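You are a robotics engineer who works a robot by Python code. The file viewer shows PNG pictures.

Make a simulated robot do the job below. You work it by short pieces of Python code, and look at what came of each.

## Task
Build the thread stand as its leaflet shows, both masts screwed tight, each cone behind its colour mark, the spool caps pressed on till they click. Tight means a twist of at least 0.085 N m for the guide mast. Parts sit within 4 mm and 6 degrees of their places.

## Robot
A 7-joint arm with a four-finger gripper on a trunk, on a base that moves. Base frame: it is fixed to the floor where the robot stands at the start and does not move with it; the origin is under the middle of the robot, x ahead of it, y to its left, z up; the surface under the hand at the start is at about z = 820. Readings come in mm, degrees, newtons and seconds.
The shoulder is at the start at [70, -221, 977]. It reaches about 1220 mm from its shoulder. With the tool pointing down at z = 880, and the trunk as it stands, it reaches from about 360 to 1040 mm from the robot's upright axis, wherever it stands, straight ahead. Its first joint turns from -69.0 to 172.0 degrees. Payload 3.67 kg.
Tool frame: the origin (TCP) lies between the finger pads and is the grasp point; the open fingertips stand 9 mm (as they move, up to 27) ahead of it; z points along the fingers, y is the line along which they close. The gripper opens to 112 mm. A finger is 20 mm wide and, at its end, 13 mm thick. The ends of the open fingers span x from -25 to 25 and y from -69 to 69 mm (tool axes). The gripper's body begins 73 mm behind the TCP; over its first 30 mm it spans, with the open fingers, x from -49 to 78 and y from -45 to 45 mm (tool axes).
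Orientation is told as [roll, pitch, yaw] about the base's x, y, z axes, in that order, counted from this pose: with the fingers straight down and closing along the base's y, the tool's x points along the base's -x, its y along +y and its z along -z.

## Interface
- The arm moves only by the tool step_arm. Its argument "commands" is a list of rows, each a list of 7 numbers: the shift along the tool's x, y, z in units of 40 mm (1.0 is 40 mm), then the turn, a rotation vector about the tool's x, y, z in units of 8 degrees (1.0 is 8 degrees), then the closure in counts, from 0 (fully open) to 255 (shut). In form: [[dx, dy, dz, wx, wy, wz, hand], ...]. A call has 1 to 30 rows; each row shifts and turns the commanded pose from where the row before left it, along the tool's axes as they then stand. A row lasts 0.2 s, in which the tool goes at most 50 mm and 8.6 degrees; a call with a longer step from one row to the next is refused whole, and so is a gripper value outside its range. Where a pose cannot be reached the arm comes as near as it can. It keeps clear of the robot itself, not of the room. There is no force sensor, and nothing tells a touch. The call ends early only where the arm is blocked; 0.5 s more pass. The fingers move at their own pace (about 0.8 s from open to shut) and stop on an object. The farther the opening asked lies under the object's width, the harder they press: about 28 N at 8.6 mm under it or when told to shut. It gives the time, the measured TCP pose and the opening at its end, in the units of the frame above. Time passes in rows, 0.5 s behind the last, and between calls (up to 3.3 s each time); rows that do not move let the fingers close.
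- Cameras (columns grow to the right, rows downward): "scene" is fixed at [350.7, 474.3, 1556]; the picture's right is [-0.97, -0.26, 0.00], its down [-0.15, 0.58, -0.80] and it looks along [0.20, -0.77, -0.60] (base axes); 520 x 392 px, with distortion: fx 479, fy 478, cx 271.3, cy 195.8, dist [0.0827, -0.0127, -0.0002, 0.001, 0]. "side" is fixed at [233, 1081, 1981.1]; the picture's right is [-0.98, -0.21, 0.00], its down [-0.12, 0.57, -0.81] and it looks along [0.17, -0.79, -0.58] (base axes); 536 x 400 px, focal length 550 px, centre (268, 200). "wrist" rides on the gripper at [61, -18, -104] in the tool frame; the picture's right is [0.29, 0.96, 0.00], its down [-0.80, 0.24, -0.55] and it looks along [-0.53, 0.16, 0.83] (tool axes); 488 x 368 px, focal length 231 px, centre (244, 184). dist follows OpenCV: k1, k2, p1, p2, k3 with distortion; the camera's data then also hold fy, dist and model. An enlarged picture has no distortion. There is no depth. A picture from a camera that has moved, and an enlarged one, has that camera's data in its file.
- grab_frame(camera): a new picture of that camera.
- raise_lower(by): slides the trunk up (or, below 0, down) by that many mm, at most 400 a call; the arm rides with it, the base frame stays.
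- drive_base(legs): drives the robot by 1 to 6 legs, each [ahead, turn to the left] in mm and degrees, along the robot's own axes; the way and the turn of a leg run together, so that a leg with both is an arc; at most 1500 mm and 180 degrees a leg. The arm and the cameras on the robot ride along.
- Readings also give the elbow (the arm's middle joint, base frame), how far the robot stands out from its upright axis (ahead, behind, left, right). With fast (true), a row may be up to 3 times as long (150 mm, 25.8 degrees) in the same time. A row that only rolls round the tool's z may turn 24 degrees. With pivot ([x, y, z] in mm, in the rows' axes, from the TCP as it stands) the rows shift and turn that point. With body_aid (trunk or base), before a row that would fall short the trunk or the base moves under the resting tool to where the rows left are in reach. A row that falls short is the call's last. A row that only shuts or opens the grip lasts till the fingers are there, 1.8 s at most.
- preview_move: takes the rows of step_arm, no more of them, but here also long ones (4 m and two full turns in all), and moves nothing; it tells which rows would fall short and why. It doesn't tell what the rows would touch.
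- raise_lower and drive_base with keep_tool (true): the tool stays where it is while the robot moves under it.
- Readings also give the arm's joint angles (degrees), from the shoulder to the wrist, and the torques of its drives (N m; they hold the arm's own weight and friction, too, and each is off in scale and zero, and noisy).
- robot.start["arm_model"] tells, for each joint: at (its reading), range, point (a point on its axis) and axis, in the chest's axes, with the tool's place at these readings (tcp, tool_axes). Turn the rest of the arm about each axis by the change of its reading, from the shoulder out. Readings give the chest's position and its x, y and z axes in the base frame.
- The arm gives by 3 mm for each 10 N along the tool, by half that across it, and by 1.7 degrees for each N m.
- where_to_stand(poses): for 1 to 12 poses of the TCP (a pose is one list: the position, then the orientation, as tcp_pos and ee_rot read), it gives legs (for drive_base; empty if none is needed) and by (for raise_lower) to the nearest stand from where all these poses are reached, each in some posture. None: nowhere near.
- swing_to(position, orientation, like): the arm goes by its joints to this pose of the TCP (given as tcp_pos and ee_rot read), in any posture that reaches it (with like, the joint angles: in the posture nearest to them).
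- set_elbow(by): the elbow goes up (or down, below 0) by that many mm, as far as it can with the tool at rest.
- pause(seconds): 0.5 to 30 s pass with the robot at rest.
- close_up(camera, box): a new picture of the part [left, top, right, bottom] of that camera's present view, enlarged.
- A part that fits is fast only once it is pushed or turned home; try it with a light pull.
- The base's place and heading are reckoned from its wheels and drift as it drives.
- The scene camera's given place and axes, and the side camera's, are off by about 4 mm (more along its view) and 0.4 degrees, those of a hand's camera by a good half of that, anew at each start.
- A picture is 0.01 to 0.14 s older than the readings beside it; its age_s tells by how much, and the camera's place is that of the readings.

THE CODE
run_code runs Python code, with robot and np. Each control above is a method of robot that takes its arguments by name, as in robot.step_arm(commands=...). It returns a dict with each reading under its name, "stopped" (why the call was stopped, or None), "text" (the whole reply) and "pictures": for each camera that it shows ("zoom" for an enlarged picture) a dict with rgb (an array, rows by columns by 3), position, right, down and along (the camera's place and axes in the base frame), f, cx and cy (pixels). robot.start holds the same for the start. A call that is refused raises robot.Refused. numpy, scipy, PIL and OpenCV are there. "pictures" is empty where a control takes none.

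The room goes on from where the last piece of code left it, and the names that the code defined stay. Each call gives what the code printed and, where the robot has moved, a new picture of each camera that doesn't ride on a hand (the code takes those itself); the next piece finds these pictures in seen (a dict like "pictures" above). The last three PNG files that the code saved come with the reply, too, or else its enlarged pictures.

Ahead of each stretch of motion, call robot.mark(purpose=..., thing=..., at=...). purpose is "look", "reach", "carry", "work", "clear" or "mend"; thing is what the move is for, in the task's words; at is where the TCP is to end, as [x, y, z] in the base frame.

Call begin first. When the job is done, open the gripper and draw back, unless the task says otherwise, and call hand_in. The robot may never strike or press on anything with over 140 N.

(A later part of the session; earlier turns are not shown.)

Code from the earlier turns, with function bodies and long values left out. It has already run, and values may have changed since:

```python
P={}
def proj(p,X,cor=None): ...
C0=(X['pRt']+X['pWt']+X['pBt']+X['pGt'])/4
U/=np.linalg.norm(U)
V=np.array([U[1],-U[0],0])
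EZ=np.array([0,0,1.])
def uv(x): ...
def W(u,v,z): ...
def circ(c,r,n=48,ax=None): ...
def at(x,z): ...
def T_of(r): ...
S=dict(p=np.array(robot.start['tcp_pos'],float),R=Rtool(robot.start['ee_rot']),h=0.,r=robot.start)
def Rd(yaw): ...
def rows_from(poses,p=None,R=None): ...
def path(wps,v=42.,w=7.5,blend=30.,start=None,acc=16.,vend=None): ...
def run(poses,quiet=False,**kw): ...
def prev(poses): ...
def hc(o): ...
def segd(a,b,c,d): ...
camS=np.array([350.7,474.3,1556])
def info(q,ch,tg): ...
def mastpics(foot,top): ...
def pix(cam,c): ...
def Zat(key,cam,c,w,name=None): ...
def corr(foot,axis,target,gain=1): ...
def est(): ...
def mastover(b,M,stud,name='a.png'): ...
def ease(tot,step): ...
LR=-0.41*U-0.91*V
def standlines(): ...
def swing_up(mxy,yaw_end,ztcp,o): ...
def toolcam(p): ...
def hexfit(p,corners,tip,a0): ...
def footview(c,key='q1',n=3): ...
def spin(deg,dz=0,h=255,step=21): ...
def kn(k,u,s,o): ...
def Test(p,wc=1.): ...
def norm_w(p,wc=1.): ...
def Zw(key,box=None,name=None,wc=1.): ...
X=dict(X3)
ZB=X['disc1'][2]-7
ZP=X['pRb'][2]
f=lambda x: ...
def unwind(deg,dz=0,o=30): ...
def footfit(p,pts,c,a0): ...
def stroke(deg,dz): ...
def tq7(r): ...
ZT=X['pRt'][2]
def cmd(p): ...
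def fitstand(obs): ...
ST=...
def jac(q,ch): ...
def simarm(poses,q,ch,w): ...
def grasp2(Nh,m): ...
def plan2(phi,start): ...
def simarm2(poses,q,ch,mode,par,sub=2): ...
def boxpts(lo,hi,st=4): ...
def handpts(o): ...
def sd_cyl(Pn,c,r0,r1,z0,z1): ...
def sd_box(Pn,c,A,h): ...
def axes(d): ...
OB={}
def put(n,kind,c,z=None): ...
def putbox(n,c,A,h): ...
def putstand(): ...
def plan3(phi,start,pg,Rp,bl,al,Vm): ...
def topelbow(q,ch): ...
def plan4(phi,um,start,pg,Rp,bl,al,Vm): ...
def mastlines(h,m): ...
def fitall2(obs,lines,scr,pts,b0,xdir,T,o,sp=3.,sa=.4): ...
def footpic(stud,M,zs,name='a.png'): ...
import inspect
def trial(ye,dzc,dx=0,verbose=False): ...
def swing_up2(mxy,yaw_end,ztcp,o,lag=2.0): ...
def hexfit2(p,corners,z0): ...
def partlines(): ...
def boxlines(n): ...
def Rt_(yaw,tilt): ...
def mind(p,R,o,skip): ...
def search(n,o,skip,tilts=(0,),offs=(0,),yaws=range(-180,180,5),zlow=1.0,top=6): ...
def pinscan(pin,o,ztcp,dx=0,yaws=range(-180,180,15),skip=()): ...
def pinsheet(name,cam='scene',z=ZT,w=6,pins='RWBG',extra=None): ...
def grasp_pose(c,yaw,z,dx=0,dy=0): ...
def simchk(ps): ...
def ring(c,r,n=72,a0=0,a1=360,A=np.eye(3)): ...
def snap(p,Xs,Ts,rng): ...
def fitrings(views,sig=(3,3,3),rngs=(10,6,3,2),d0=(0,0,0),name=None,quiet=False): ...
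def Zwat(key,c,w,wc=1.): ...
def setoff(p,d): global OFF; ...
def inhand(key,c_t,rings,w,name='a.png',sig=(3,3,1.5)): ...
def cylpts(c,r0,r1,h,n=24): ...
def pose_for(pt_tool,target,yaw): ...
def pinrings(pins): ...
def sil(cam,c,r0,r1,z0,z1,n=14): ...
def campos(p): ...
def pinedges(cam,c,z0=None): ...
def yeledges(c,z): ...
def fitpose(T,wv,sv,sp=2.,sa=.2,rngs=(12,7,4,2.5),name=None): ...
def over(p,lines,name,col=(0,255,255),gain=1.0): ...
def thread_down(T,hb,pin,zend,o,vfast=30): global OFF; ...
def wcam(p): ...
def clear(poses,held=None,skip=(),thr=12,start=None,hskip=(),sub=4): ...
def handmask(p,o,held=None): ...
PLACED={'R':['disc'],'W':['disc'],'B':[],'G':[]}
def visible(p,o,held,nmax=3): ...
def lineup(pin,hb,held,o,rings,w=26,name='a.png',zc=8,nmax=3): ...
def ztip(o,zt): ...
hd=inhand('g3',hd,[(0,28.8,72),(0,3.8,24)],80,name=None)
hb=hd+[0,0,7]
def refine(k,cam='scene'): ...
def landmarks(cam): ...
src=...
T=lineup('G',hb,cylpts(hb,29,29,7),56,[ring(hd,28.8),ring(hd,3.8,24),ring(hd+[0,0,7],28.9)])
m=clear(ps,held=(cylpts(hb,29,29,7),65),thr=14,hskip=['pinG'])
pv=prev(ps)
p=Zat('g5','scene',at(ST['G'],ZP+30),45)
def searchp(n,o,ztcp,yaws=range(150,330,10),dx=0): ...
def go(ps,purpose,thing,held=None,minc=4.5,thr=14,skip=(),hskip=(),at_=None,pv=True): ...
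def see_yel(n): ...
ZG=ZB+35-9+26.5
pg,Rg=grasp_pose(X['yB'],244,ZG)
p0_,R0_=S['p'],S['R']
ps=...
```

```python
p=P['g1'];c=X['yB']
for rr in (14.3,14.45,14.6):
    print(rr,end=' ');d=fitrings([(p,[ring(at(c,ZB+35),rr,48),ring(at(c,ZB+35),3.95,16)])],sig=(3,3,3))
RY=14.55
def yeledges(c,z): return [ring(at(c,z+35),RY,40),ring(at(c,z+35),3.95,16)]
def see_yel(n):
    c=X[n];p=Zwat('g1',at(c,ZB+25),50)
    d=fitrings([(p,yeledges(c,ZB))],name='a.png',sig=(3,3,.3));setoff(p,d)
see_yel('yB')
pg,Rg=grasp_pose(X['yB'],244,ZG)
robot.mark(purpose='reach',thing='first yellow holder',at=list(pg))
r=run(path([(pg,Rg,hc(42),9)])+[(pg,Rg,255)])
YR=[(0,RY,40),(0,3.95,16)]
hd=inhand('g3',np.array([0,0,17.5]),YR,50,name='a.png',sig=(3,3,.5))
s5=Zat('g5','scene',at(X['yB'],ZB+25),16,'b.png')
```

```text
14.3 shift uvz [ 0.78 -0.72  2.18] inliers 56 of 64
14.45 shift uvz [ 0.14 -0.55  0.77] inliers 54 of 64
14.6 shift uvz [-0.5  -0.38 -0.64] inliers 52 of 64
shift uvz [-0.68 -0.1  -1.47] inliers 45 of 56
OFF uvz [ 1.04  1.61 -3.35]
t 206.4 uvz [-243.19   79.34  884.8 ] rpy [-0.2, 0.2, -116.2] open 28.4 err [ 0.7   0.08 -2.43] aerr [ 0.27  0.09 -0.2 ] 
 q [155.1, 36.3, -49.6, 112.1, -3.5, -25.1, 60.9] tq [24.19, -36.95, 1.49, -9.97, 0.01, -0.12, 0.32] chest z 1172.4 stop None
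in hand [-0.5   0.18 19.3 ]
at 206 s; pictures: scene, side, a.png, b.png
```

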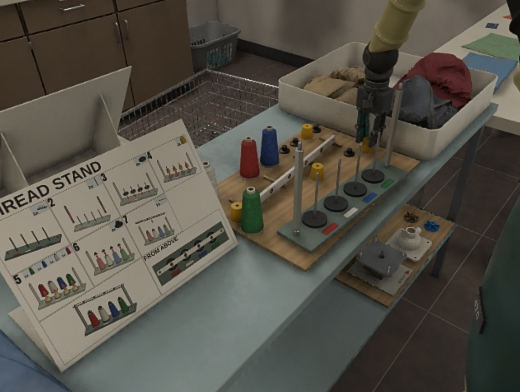

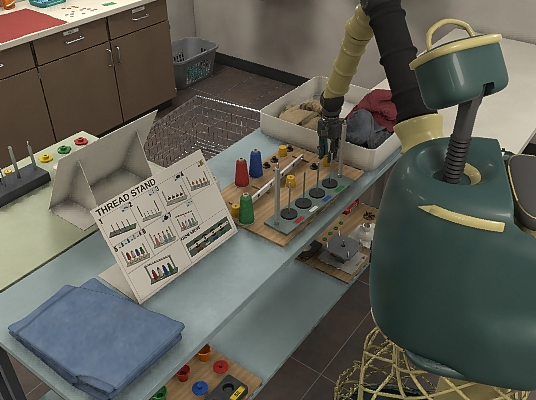

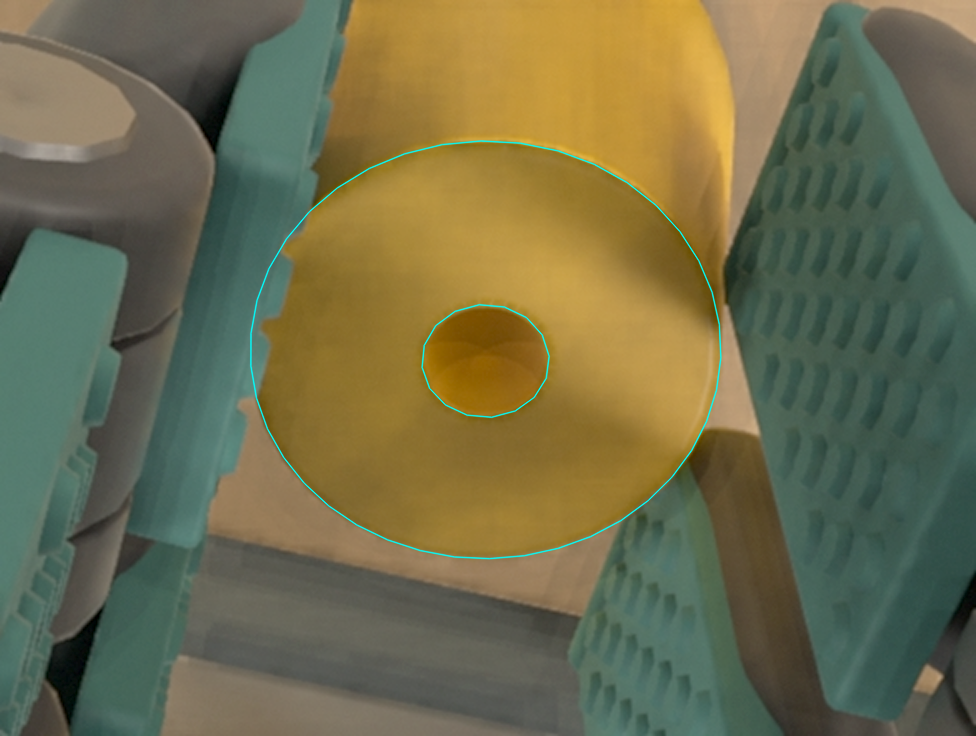

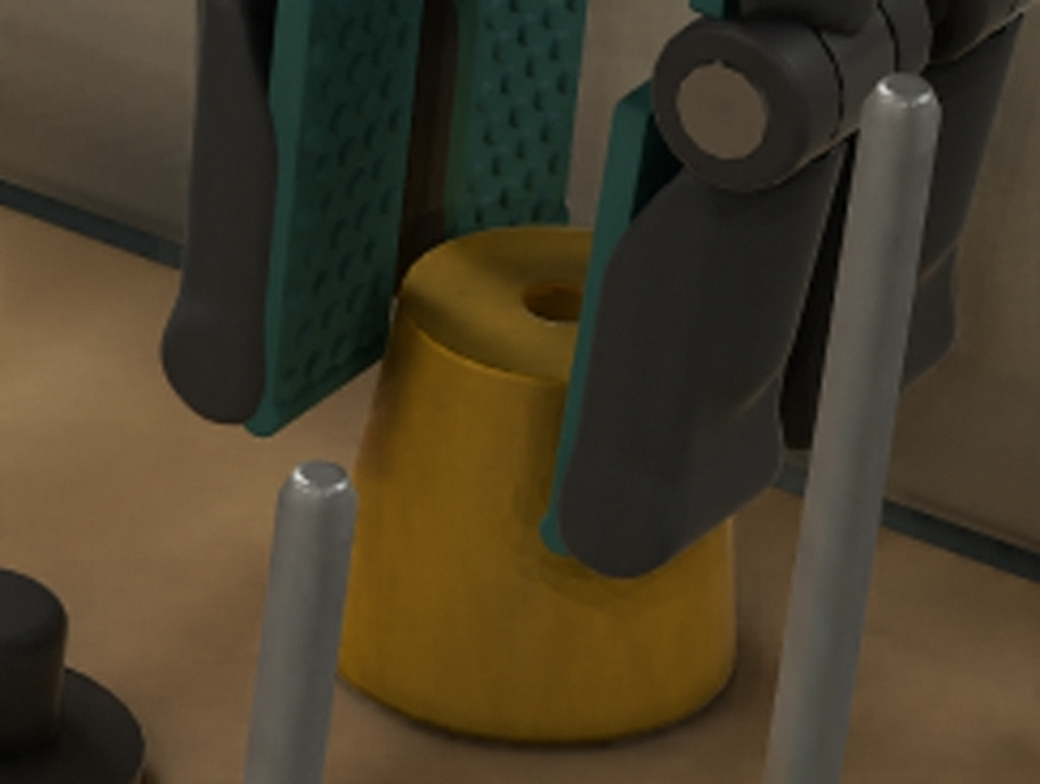

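```python
RY=14.48;YR=[(0,RY,40),(0,3.95,16)]
def yel_inhand(hd,name=None,rb=18.6):
    p=Zw('g3',None);q=toolcam(p);x,y=proj(q,hd+[0,0,14])/2;w=56
    p=Zw('g3',[round(x-w),round(y-w*.754),round(x+w),round(y+w*.754)]);q=toolcam(p)
    hd=hd+fitrings([(q,[ring(hd,RY,40),ring(hd,3.95,16)])],sig=(3,3,.5),quiet=True)
    b=hd+[0,0,34.6];rs=[ring(b,rb,30,-60,70)]
    d=fitrings([(q,rs)],sig=(2,2,.005),quiet=True,rngs=(14,8,4,2))
    if name: over(q,[ring(hd,RY,40)[0],rs[0][0]+d],name,gain=1.3)
    print('top',np.round(hd,2),'bottom - top',np.round(d,2));return hd,b+d+[0,0,.4]
hd,hb0=yel_inhand(hd,'b.png');YCAL=hb0-hd-[0,0,35]
OB.pop('yB');X.pop('yB');hb=hd+[0,0,35]
OFF=1.6*U+0.6*V-1.8*EZ
pp,Rp=pose_for(hb,at(ST['G'],ZT+5),242);p0_=S['p']
ps=path([(p0_+55*EZ,Rg,255,30),(W(-195,90,1005),Rg,255),(W(-105,60,pp[2]+13),Rp,255),(pp+12*EZ+4*U,Rp,255,None,14),(pp,Rp,255,12)],blend=40)
r=go(ps,'carry','first holder onto the green pin',held=(cylpts(hb,18.75,14.5,35),28.4))
hd,hb=yel_inhand(hd,'c.png');hb=hb-YCAL
def yel_scene(hd,hb,pin):
    Tt=T_of(S['r']);e=Tt[1].T@(np.array(camS)-Tt[0]);a=np.degrees(np.arctan2(e[1],e[0]));s=np.array([-e[1],e[0],0]);s/=np.linalg.norm(s);t=np.linspace(.05,.7,12)[:,None]
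    L=[ring(hb-[0,0,.4],18.6,30,a-75,a+75)]
    for sg in (1,-1):
        A_,B_=hb+sg*18.75*s,hd+sg*14.6*s;L.append((A_+(B_-A_)*t,np.tile((B_-A_)/np.linalg.norm(B_-A_),(12,1))))
    return L
T=lineup('G',hb,cylpts(hb,18.75,14.5,35),28.4,yel_scene(hd,hb,'G'),w=20,zc=15)
```

```text
top [-0.31  0.13 18.9 ] bottom - top [ 0.52 -0.35 -0.  ]
near: p-board:2.6@0
n 11 qmin [156.  13. -51. 112.  -4. -35.  61.] qmax [169.  36. -46. 131.   1. -26.  68.] end (array([168.,  14., -50., 131.,   0., -30.,  66.]), 'elbow', array([  13., -255., 1655.]), 'LOS', [199, 193]) lowest elbow 1534
t 209.1 uvz [-111.1   -12.16 1038.5 ] rpy [-0.1, 0.0, -118.3] open 28.4 err [ 1.87 -0.56  0.61] aerr [ 0.05  0.09 -0.3 ] 
 q [162.8, 9.7, -52.5, 131.4, 14.9, -31.5, 52.7] tq [22.85, -21.25, -1.52, -10.82, -0.08, 0.11, 0.21] chest z 1172.4 stop None
top [-0.24  0.09 18.78] bottom - top [ 0.7  -0.42 -0.  ]
landmarks ['pinB', 'footB', 'footG']
pose shift uvz [-0.1   0.57 -0.54] rot [ 0.05 -0.01 -0.09] [(37, 37), (28, 28), (28, 28), (39, 48)]
hole - pin [ 0.1  -0.27  5.56] true-cmd [ 1.38  0.52 -1.36]
at 209 s; pictures: scene, side, b.png, c.png, a.png
```

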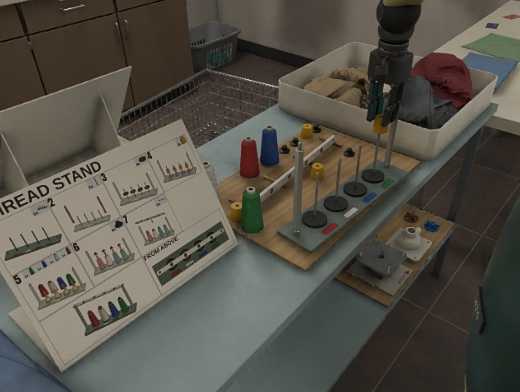

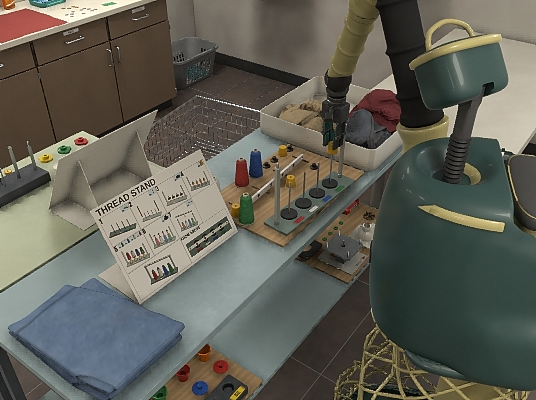

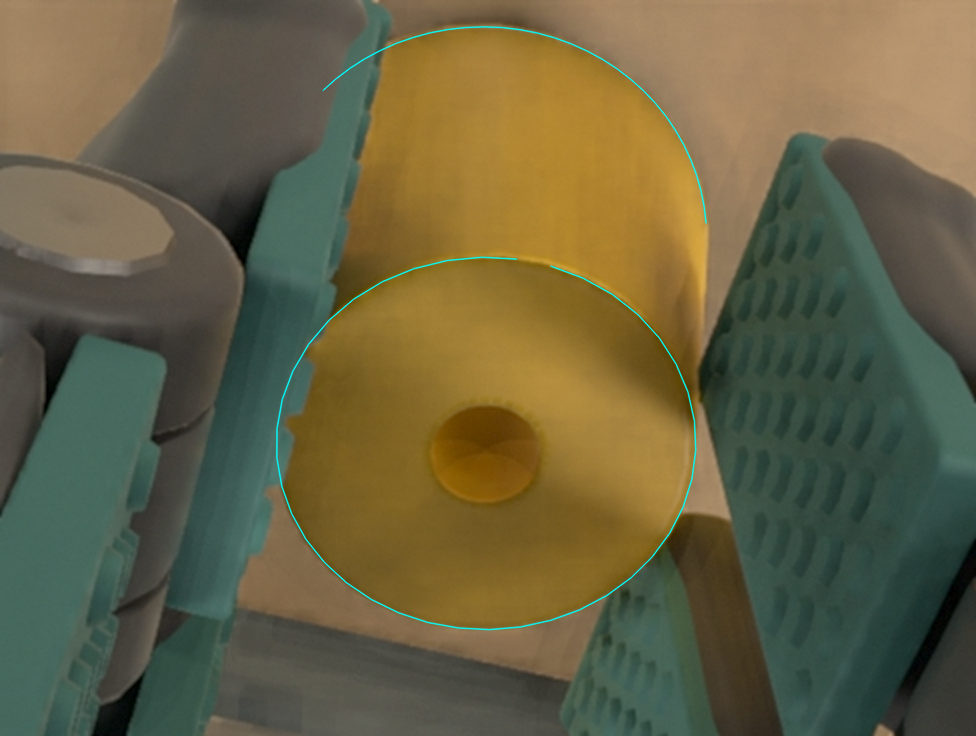

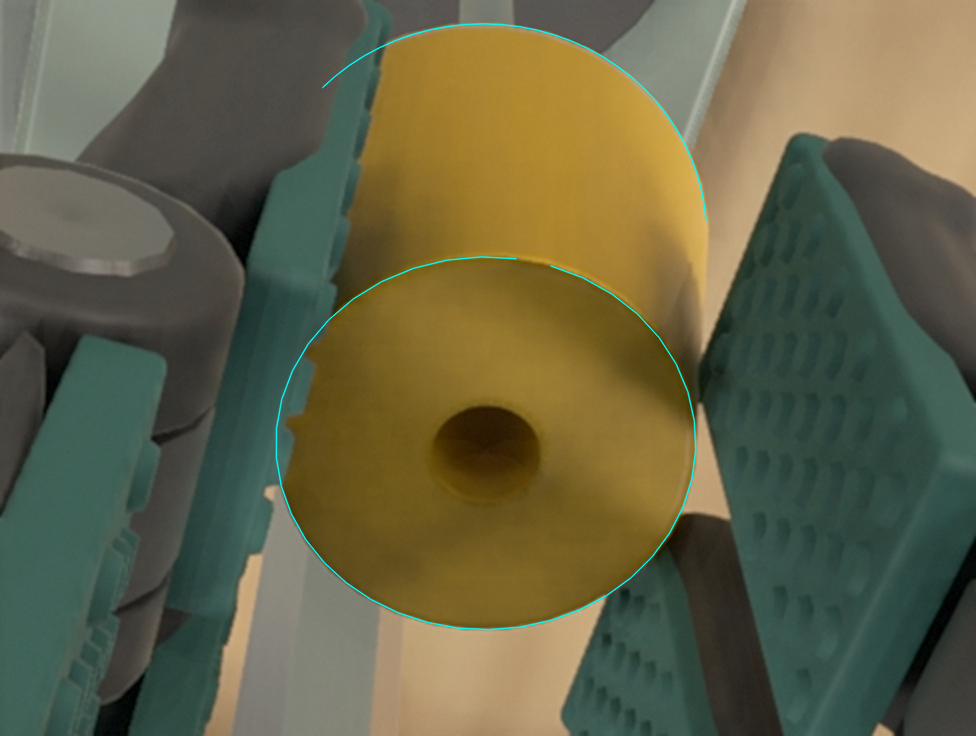

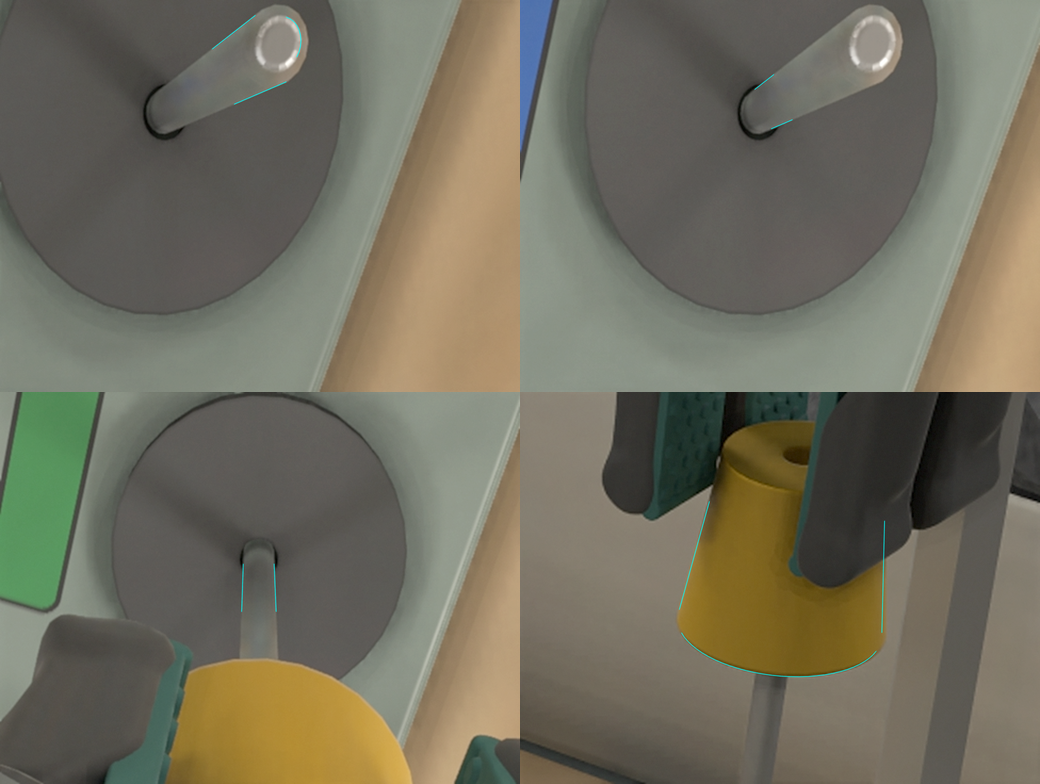

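```python
ps=thread_down(T,hb,'G',908.5,42,vfast=24)
r=go(ps,'carry','first holder onto the green pin',held=(cylpts(hb,18.75,14.5,35),42),hskip=['pinG','dG'],minc=3.5)
put('hG','yel',ST['G'],ZP+7);PLACED['G'].append('yel')
def hring(c): return [circ(at(ST[c],ZP+7),18.75),circ(at(ST[c],ZP+42),14.5)]
p=Zat('g5','scene',at(ST['G'],ZP+30),35);over(p,hring('G')+[circ(at(ST['B'],ZP+7),29)],'a.png',gain=1.4)
```

```text
near: h-pinG:4.1@8 h-mastG:7.0@9 p-plate:9.4@9
n 10 qmin [155.  10. -52. 131.  15. -31.  51.] qmax [163.  23. -47. 132.  16. -15.  52.] end (array([155.,  23., -47., 132.,  16., -15.,  51.]), 'elbow', array([ -12., -135., 1585.]), 'LOS', [189, 187]) lowest elbow 1585
t 211.6 uvz [-111.53   -9.67  909.  ] rpy [-0.2, 0.0, -118.3] open 42.5 err [ 1.54  1.65 -0.86] aerr [ 0.09  0.18 -0.3 ] 
 q [154.3, 22.4, -46.9, 132.0, 17.3, -15.5, 50.8] tq [25.93, -25.01, -0.61, -7.04, -0.04, 0.01, 0.27] chest z 1172.3 stop None
at 212 s; pictures: scene, side, a.png
```

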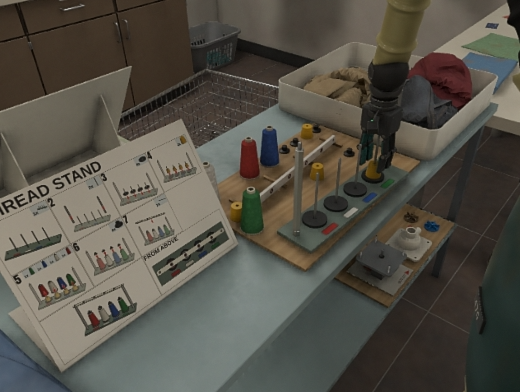

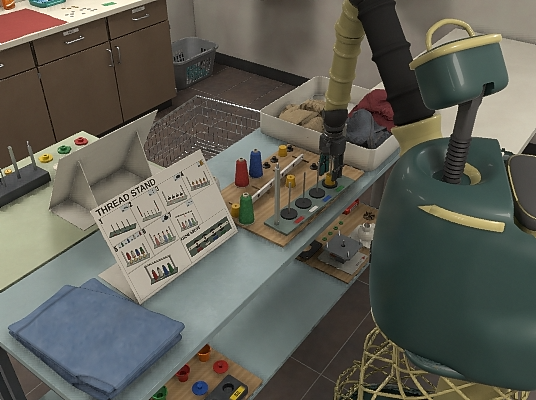

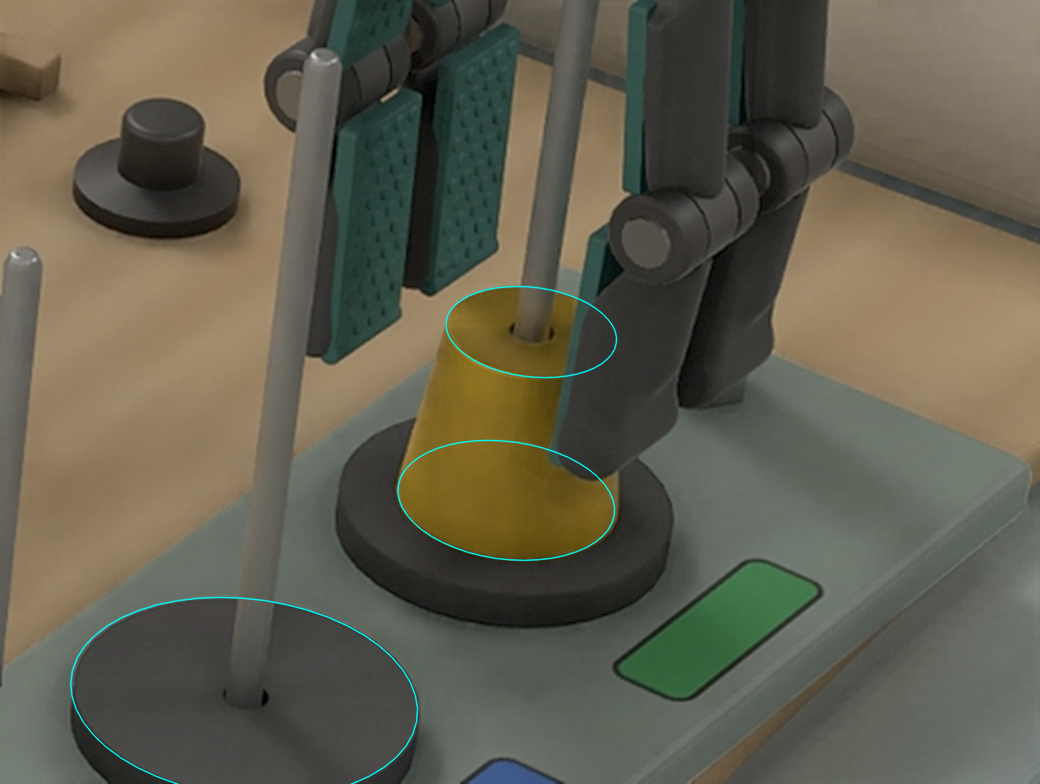

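```python
def grip_yel(n,yaw,thing,o=42,zg=None,dx=0):
    see_yel(n);assert np.linalg.norm(OFF[:2])<6
    pg,Rg=grasp_pose(X[n],yaw,zg or ZG,dx=dx)
    ps=path([(pg+10*EZ,Rg,hc(o),9,4),(pg,Rg,hc(o),9)]);assert clear(ps,thr=8,skip=[n])>1.5
    robot.mark(purpose='reach',thing=thing,at=list(pg))
    r=run(ps+[(pg,Rg,255)]);assert 26<r['opening']<33
    hd,hb=yel_inhand(np.array([dx,0,(zg or ZG)-ZB-35]),None);OB.pop(n);X.pop(n);return hd,hd+[0,0,35]
OFF=0.5*U+1.2*V-2*EZ
pg,Rg=grasp_pose(X['yD'],244,ZG)
p0_,R0_=S['p'],S['R']
ps=path([(p0_+104*EZ+2*U,R0_,hc(42),None,24),(W(-116,70,1016),R0_,hc(42),None,50),(pg+85*EZ+8*U-16*V,Rg,hc(42),None,45),(pg+18*EZ,Rg,hc(42),25,0)],blend=30)
r=go(ps,'reach','second yellow holder',at_=pg)
hd,hb=grip_yel('yD',244,'second yellow holder')
OFF=0.5*U+1.0*V-1.5*EZ
pp,Rp=pose_for(hb,at(ST['B'],ZT+5),246);p0_=S['p']
ps=path([(p0_+60*EZ,Rg,255,30),(W(-85,85,pp[2]+12),Rp,255,None,70),(pp+12*EZ,Rp,255,None,14),(pp,Rp,255,12)],blend=45)
r=go(ps,'carry','second holder onto the blue pin',held=(cylpts(hb,18.75,14.5,35),28.4))
hd,hb=yel_inhand(hd,None);hb=hb-YCAL
T=lineup('B',hb,cylpts(hb,18.75,14.5,35),28.4,yel_scene(hd,hb,'B'),w=20,zc=15,name='b.png')
```

```text
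near: h-hG:5.7@0 h-pinG:6.0@0 h-mastG:6.2@0 h-yD:11.7@13
n 14 qmin [135.  12. -51.  91.  16. -42.  51.] qmax [160.  29. -40. 132.  17. -16.  56.] end (array([135.,  29., -40.,  91.,  17., -40.,  56.]), 'elbow', array([  -9.,  -18., 1470.]), 'LOS', [197, 192]) lowest elbow 1470
t 214.9 uvz [-198.57  260.03  902.8 ] rpy [-0.2, 0.2, -115.9] open 42.5 err [ 0.66  0.28 -1.08] aerr [0.27 0.09 0.1 ] 
 q [135.4, 28.8, -40.2, 90.5, 17.4, -40.5, 55.5] tq [39.33, -27.73, -2.87, -12.72, 0.0, 0.02, 0.27] chest z 1172.6 stop None
shift uvz [-0.59 -1.05 -0.3 ] inliers 46 of 56
OFF uvz [ 1.3   1.47 -1.56]
near: 
t 216.6 uvz [-199.59  259.94  883.4 ] rpy [-0.2, 0.2, -115.9] open 28.9 err [ 0.43  0.46 -2.04] aerr [0.27 0.09 0.1 ] 
 q [134.0, 29.7, -39.3, 90.3, 17.6, -39.2, 55.3] tq [39.82, -27.26, -3.11, -13.11, -0.02, -0.08, 0.29] chest z 1172.5 stop None
top [ 0.14 -0.04 17.5 ] bottom - top [ 0.47  0.22 -0.  ]
near: p-board:2.5@0 p-c3:11.5@0
n 13 qmin [135.   4. -46.  91.  17. -42.  54.] qmax [163.  29. -40. 135.  18. -30.  56.] end (array([162.,   5., -44., 135.,  18., -30.,  54.]), 'elbow', array([ 115., -234., 1655.]), 'LOS', [196, 191]) lowest elbow 1465
t 219.8 uvz [ -31.69   -7.16 1035.2 ] rpy [0.0, 0.1, -114.2] open 28.9 err [ 0.81 -0.45 -0.99] aerr [ 0.09 -0.04 -0.2 ] 
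 q [161.9, 4.9, -44.2, 134.9, 18.7, -30.1, 54.2] tq [24.76, -16.25, -2.05, -10.68, -0.02, -0.14, 0.27] chest z 1173.8 stop None
top [ 0.17 -0.07 17.48] bottom - top [ 0.65  0.09 -0.  ]
landmarks ['pinW', 'pinG', 'footW']
pose shift uvz [-0.35 -0.69 -0.55] rot [ 0.14 -0.4  -0.06] [(38, 38), (14, 20), (28, 28), (30, 48)]
hole - pin [ 0.51 -0.67  4.55] true-cmd [ 0.49 -0.39 -1.98]
at 220 s; pictures: scene, side, a.png, b.png
```

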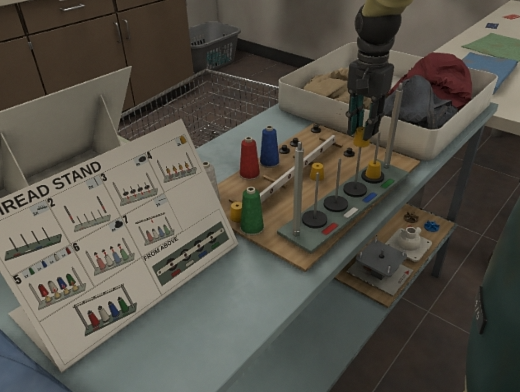

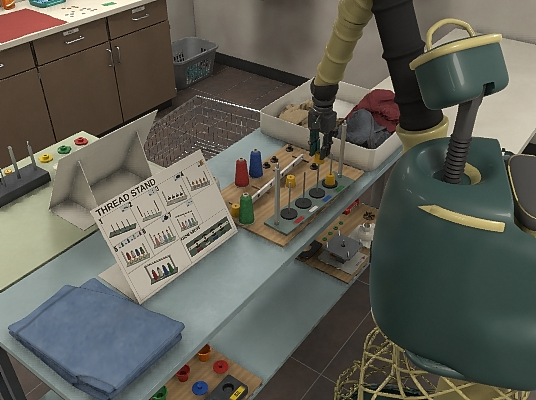

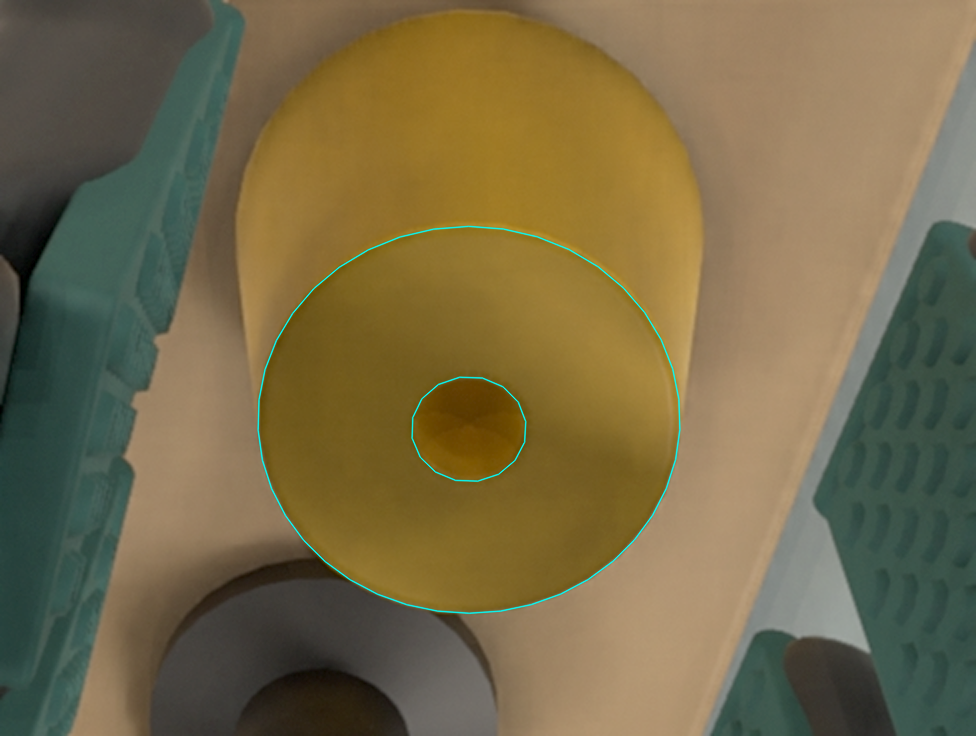

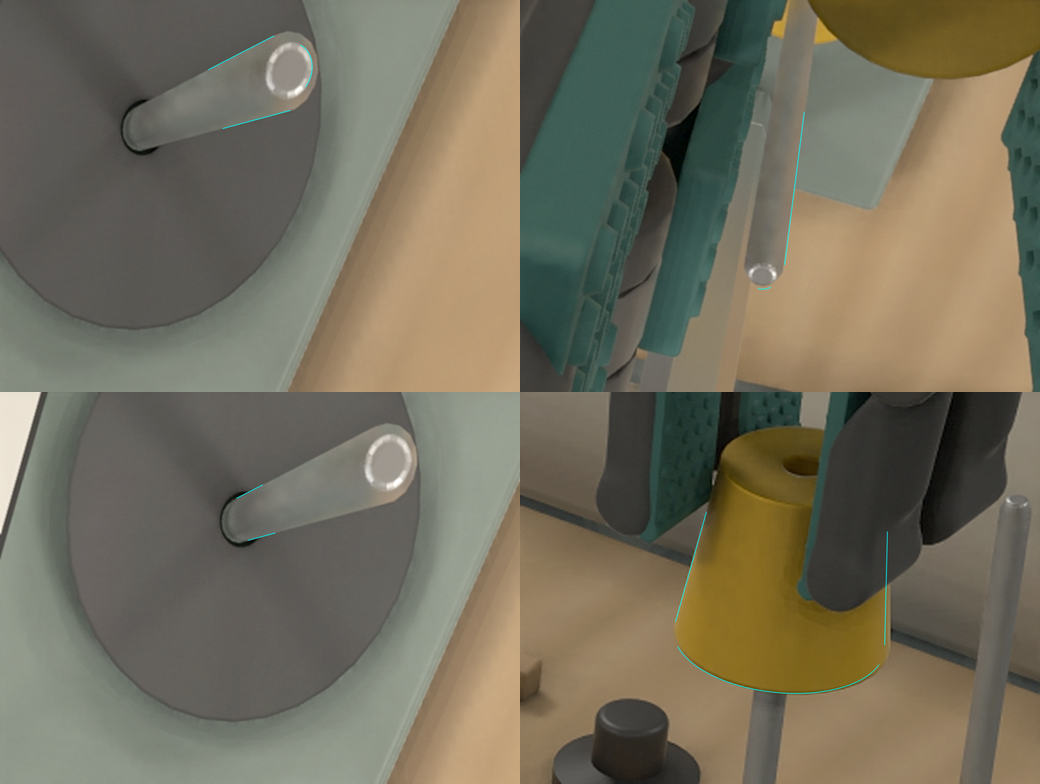

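```python
print(uv(C0+LR))
ps=thread_down((T[0]+0.3*LR,T[1]),hb,'B',908.3,42,vfast=24)
r=go(ps,'carry','second holder onto the blue pin',held=(cylpts(hb,18.75,14.5,35),42),hskip=['pinB','dB'],minc=3.5)
put('hB','yel',ST['B'],ZP+7);PLACED['B'].append('yel')
p=Zat('g5','scene',at(ST['B'],ZP+30),45);over(p,hring('G')+hring('B')+[circ(at(ST['W'],ZP+7),29)],'a.png',gain=1.4)
searchp('yC',40,ZG,yaws=range(150,345,10))
for dx in (0,-4,4,-12,12,-17,17): searchp('yA',38,ZG,yaws=list(range(130,180,10))+list(range(300,360,10)),dx=dx)
```

```text
[-0.41 -0.91  0.  ]
near: h-pinB:3.9@8 p-plate:10.5@9
n 10 qmin [152.   5. -44. 135.  19. -30.  52.] qmax [161.  18. -38. 136.  21. -13.  54.] end (array([152.,  18., -38., 135.,  21., -13.,  52.]), 'elbow', array([  44., -126., 1592.]), 'LOS', [186, 184]) lowest elbow 1592
t 222.1 uvz [-31.23  -5.39 909.  ] rpy [0.0, 0.1, -114.0] open 41.9 err [ 1.66  0.38 -1.28] aerr [ 0.09 -0.04 -0.  ] 
 q [152.0, 17.6, -38.3, 135.4, 21.5, -13.1, 51.7] tq [28.96, -20.75, -0.77, -6.03, -0.03, 0.12, 0.28] chest z 1173.8 stop None
yC 150:16 160:19 170:15 180:11 190:7(bar) 200:5(bar) 210:4(bar) 220:5(bar) 230:6(bar) 240:9 250:12 260:9(bar) 270:6(bar) 280:5(bar) 290:4(bar) 300:6(bar) 310:8(bar) 320:11 330:16 340:19
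yA 130:1(green) 140:5(bar) 150:3(bar) 160:1(bar) 170:-2(bar) 300:-3(green) 310:1(green) 320:5(bar) 330:3(bar) 340:1(bar) 350:-2(bar)
yA 130:3(bar) 140:4(bar) 150:3(bar) 160:1(bar) 170:-2(bar) 300:-7(green) 310:-3(green) 320:1(green) 330:3(bar) 340:-1(green) 350:-5(green)
yA 130:-3(green) 140:1(green) 150:3(bar) 160:-1(green) 170:-5(green) 300:1(green) 310:3(bar) 320:4(bar) 330:3(bar) 340:1(bar) 350:-2(bar)
yA 130:3(bar) 140:3(bar) 150:3(bar) 160:1(bar) 170:3(leaflet) 300:-15(green) 310:-11(green) 320:-5(green) 330:-2(green) 340:-9(green) 350:-13(green)
yA 130:-11(green) 140:-5(green) 150:-2(green) 160:-9(green) 170:-13(green) 300:4(bar) 310:3(bar) 320:3(bar) 330:3(bar) 340:1(bar) 350:4(bar)
yA 130:3(bar) 140:3(bar) 150:3(bar) 160:4(bar) 170:4(leaflet) 300:-20(green) 310:-16(green) 320:-9(green) 330:-5(green) 340:-13(green) 350:-18(green)
yA 130:-16(green) 140:-9(green) 150:-5(green) 160:-13(green) 170:-18(green) 300:1(bar) 310:3(bar) 320:3(bar) 330:3(bar) 340:4(bar) 350:4(leaflet)
at 222 s; pictures: scene, side, a.png
```

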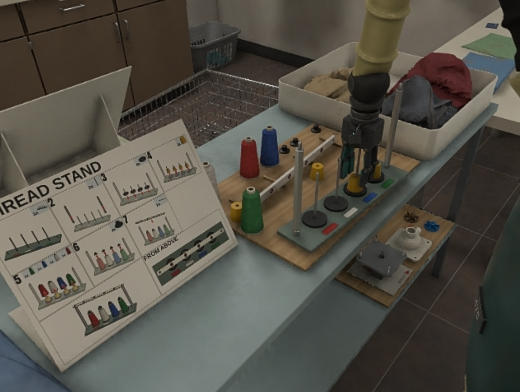

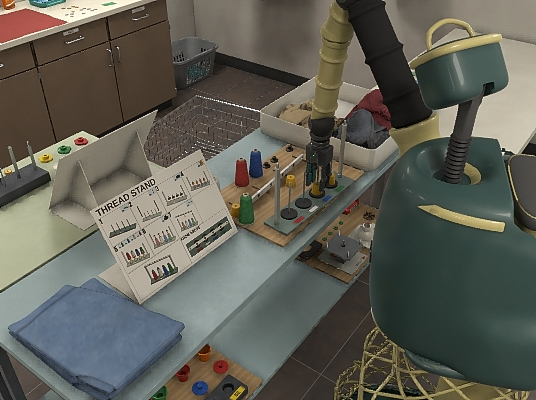

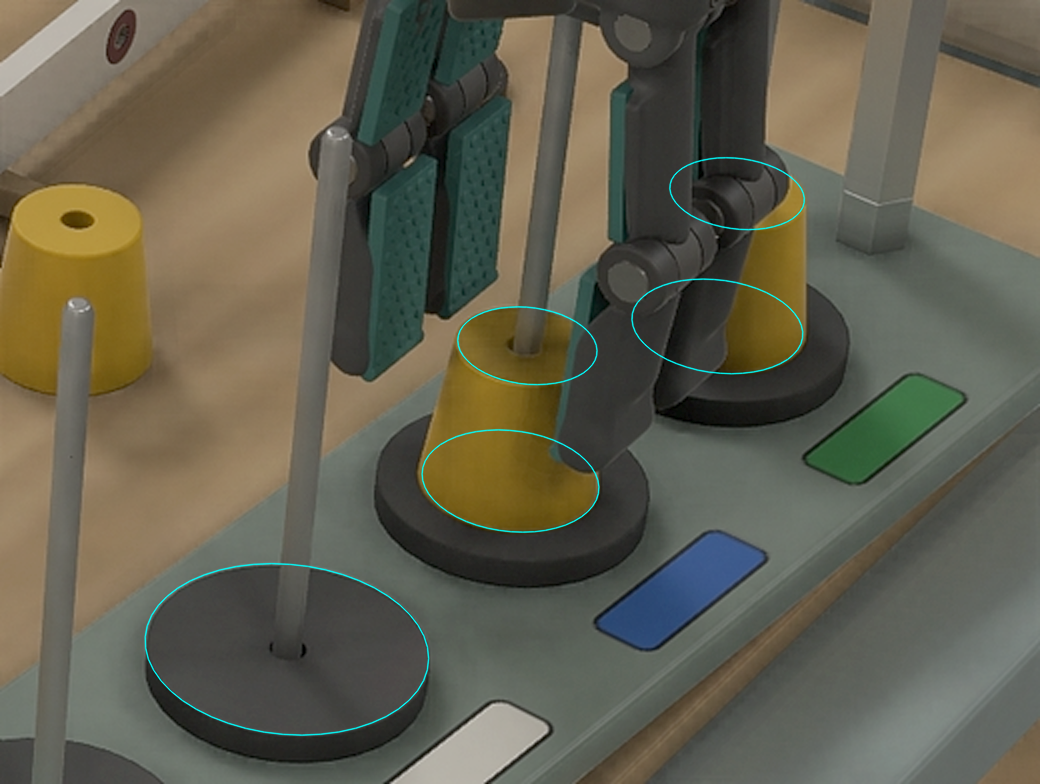

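```python
OFF=0.3*U+1.2*V-2*EZ
pg,Rg=grasp_pose(X['yC'],250,ZG)
p0_,R0_=S['p'],S['R']
ps=path([(p0_+108*EZ,R0_,hc(42),None,26),(at(pg-25*V,1012),Rg,hc(40),None,45),(pg+55*EZ,Rg,hc(40),None,25),(pg+18*EZ,Rg,hc(40),25,0)],blend=30)
r=go(ps,'reach','third yellow holder',at_=pg)
hd,hb=grip_yel('yC',250,'third yellow holder',o=40)
OFF=0.0*U+0.6*V-1.8*EZ
pp,Rp=pose_for(hb,at(ST['W'],ZT+5),262);p0_=S['p']
ps=path([(p0_+45*EZ-2*V,Rg,255,30),(W(-5,62,pp[2]+10),Rp,255,None,50),(pp+12*EZ,Rp,255,None,14),(pp,Rp,255,12)],blend=45)
r=go(ps,'carry','third holder onto the white pin',held=(cylpts(hb,18.75,14.5,35),28.4))
hd,hb=yel_inhand(hd,None);hb=hb-YCAL
T=lineup('W',hb,cylpts(hb,18.75,14.5,35),28.4,yel_scene(hd,hb,'W'),w=20,zc=15,name='b.png')
```

```text
near: h-hB:5.4@0 h-pinB:6.1@0 h-yC:11.0@10
n 11 qmin [144.   7. -43. 120.  19. -31.  52.] qmax [159.  18. -35. 136.  21. -14.  53.] end (array([144.,  18., -35., 120.,  21., -23.,  53.]), 'elbow', array([  69.,  -77., 1554.]), 'LOS', [189, 186]) lowest elbow 1554
t 224.9 uvz [-39.14 111.23 902.2 ] rpy [0.0, 0.0, -110.4] open 40.1 err [ 1.01 -0.69 -1.68] aerr [ 0.   0.  -0.4] 
 q [144.5, 17.4, -35.3, 120.1, 20.6, -22.9, 53.1] tq [36.15, -20.29, -2.07, -8.38, -0.08, 0.08, 0.21] chest z 1172.0 stop None
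shift uvz [-0.49 -0.67 -0.63] inliers 45 of 56
OFF uvz [ 1.2   0.74 -1.72]
near: 
t 226.3 uvz [-39.46 112.47 884.3 ] rpy [-0.1, 0.0, -110.4] open 28.4 err [ 1.59  0.08 -1.3 ] aerr [ 0.03  0.09 -0.4 ] 
 q [143.0, 18.7, -34.5, 119.9, 20.8, -21.2, 52.8] tq [36.79, -20.28, -1.68, -8.27, -0.05, 0.1, 0.19] chest z 1172.0 stop None
top [ 0.06 -0.14 17.72] bottom - top [ 0.31  0.27 -0.  ]
near: p-board:2.0@0
n 10 qmin [144.   1. -38. 120.  15. -33.  49.] qmax [163.  18. -34. 136.  20. -22.  53.] end (array([163.,   2., -34., 136.,  17., -29.,  50.]), 'elbow', array([ 147., -249., 1659.]), 'LOS', [193, 189]) lowest elbow 1548
t 228.9 uvz [  48.33    0.42 1035.4 ] rpy [-0.2, 0.0, -98.2] open 28.4 err [ 0.37  1.48 -1.31] aerr [ 0.03  0.2  -0.2 ] 
 q [162.5, 1.6, -33.8, 136.2, 16.8, -29.4, 50.6] tq [26.39, -12.11, -1.98, -10.46, -0.07, 0.04, 0.22] chest z 1172.4 stop None
top [ 0.03 -0.1  17.75] bottom - top [ 0.52  0.   -0.  ]
landmarks ['pinR', 'footR', 'footW']
pose shift uvz [ 0.7  -0.66 -0.26] rot [ 0.04 -0.18 -0.47] [(35, 35), (28, 28), (28, 28), (32, 37)]
hole - pin [ 0.88 -0.06  4.88] true-cmd [ 0.76  0.11 -1.88]
at 229 s; pictures: scene, side, a.png, b.png
```

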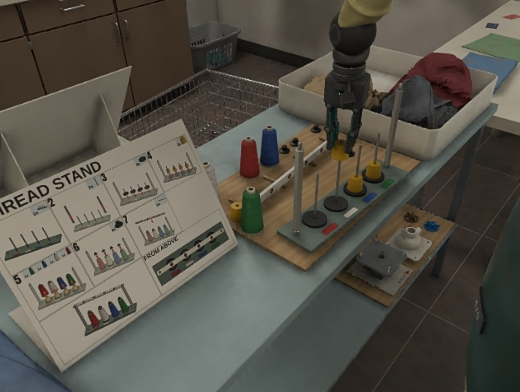

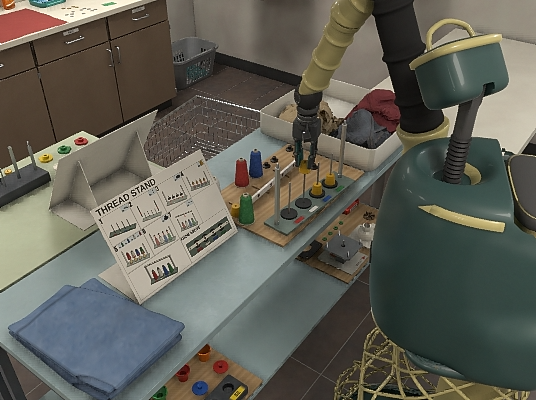

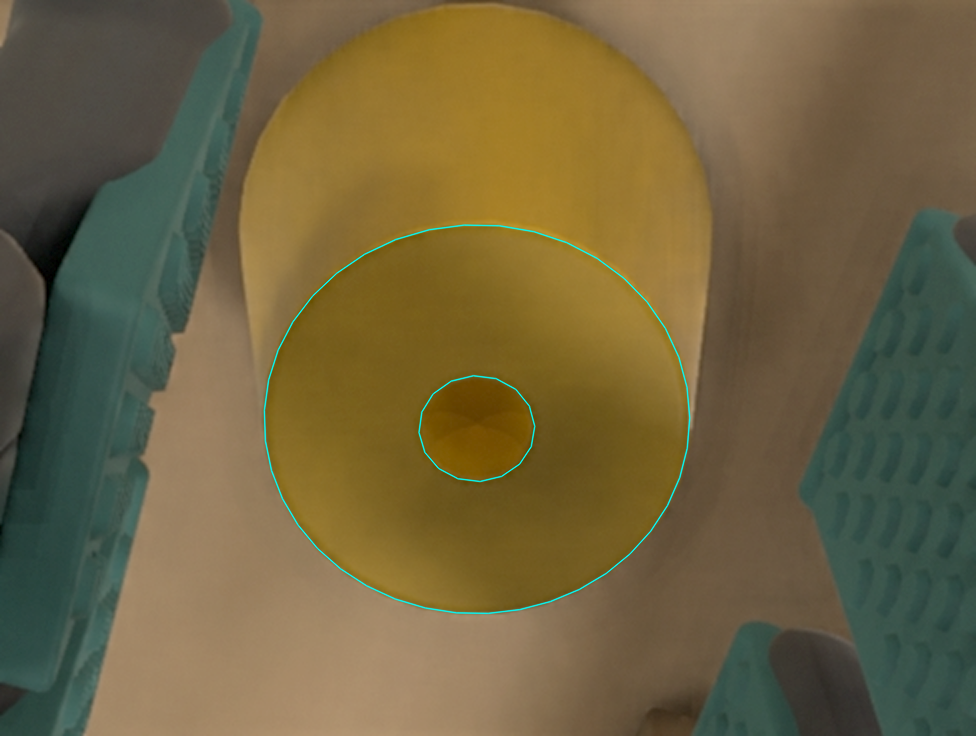

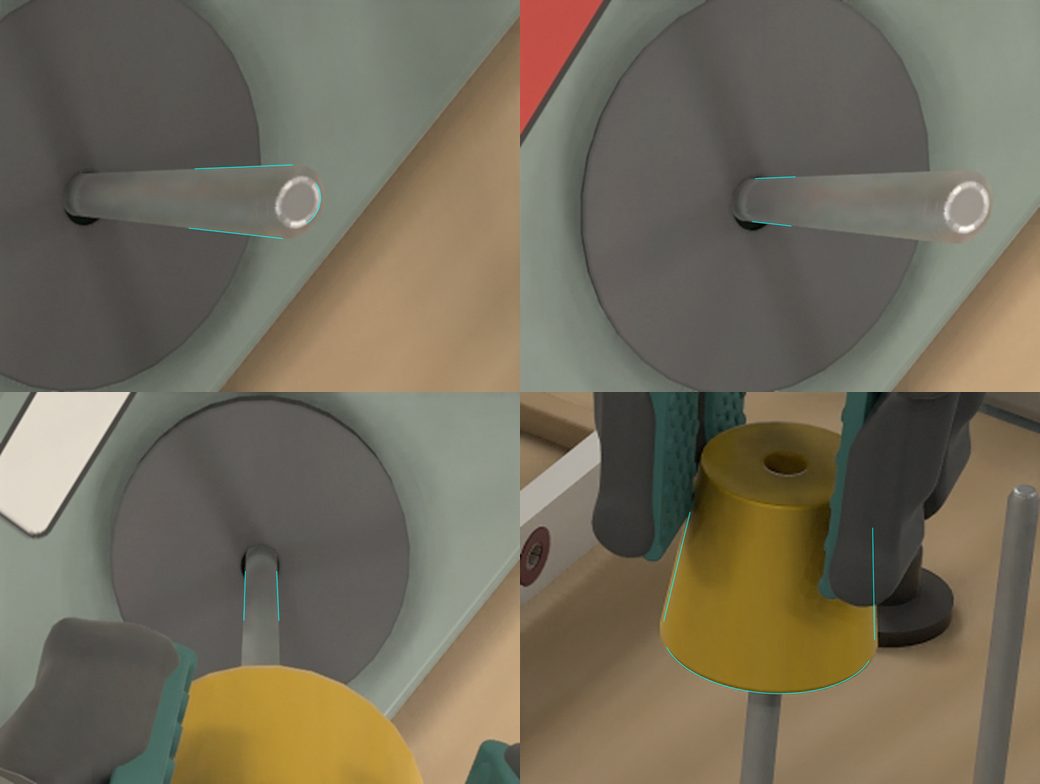

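```python
ps=thread_down((T[0]-0.15*LR,T[1]),hb,'W',908.3,42,vfast=24)
r=go(ps,'carry','third holder onto the white pin',held=(cylpts(hb,18.75,14.5,35),42),hskip=['pinW','dW'],minc=3.5)
put('hW','yel',ST['W'],ZP+7);PLACED['W'].append('yel')
p=Zat('g5','scene',at(ST['W'],ZP+30),45);over(p,hring('W')+hring('B')+[circ(at(ST['R'],ZP+7),29)],'a.png',gain=1.4)
p=Zat('b1','side',W(215,160,860),30);over(p,partlines()+boxlines('bar')[:1]+boxlines('leaflet')[:1],'b.png',gain=1.4)
searchp('yA',37,ZG,yaws=range(310,336,3));searchp('yA',37,ZG+2,yaws=range(310,336,3));searchp('yA',37,ZG,yaws=range(300,336,3),dx=4)
```

```text
near: h-pinW:3.9@8 p-plate:10.2@9
n 10 qmin [151.   2. -34. 136.  17. -29.  48.] qmax [162.  13. -29. 137.  19. -12.  50.] end (array([151.,  13., -29., 137.,  19., -12.,  48.]), 'elbow', array([  93., -126., 1594.]), 'LOS', [182, 182]) lowest elbow 1594
t 231.2 uvz [ 48.23  -0.3  908.4 ] rpy [0.2, 0.2, -98.1] open 42.3 err [ 1.21  0.83 -1.78] aerr [ 0.17 -0.23 -0.1 ] 
 q [150.5, 13.1, -28.8, 137.0, 19.2, -11.7, 48.0] tq [31.75, -15.09, -0.03, -5.74, -0.02, 0.08, 0.22] chest z 1172.4 stop None
yA 310:0(green) 313:2(green) 316:3(green) 319:4(green) 322:5(bar) 325:4(bar) 328:4(bar) 331:3(bar) 334:3(bar)
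yA 310:1(green) 313:2(green) 316:3(green) 319:4(green) 322:5(bar) 325:4(bar) 328:4(bar) 331:3(bar) 334:3(bar)
yA 300:1(green) 303:2(green) 306:2(bar) 309:3(bar) 312:5(bar) 315:5(bar) 318:4(bar) 321:4(bar) 324:4(bar) 327:4(bar) 330:3(bar) 333:3(bar)
at 231 s; pictures: scene, side, a.png, b.png
```

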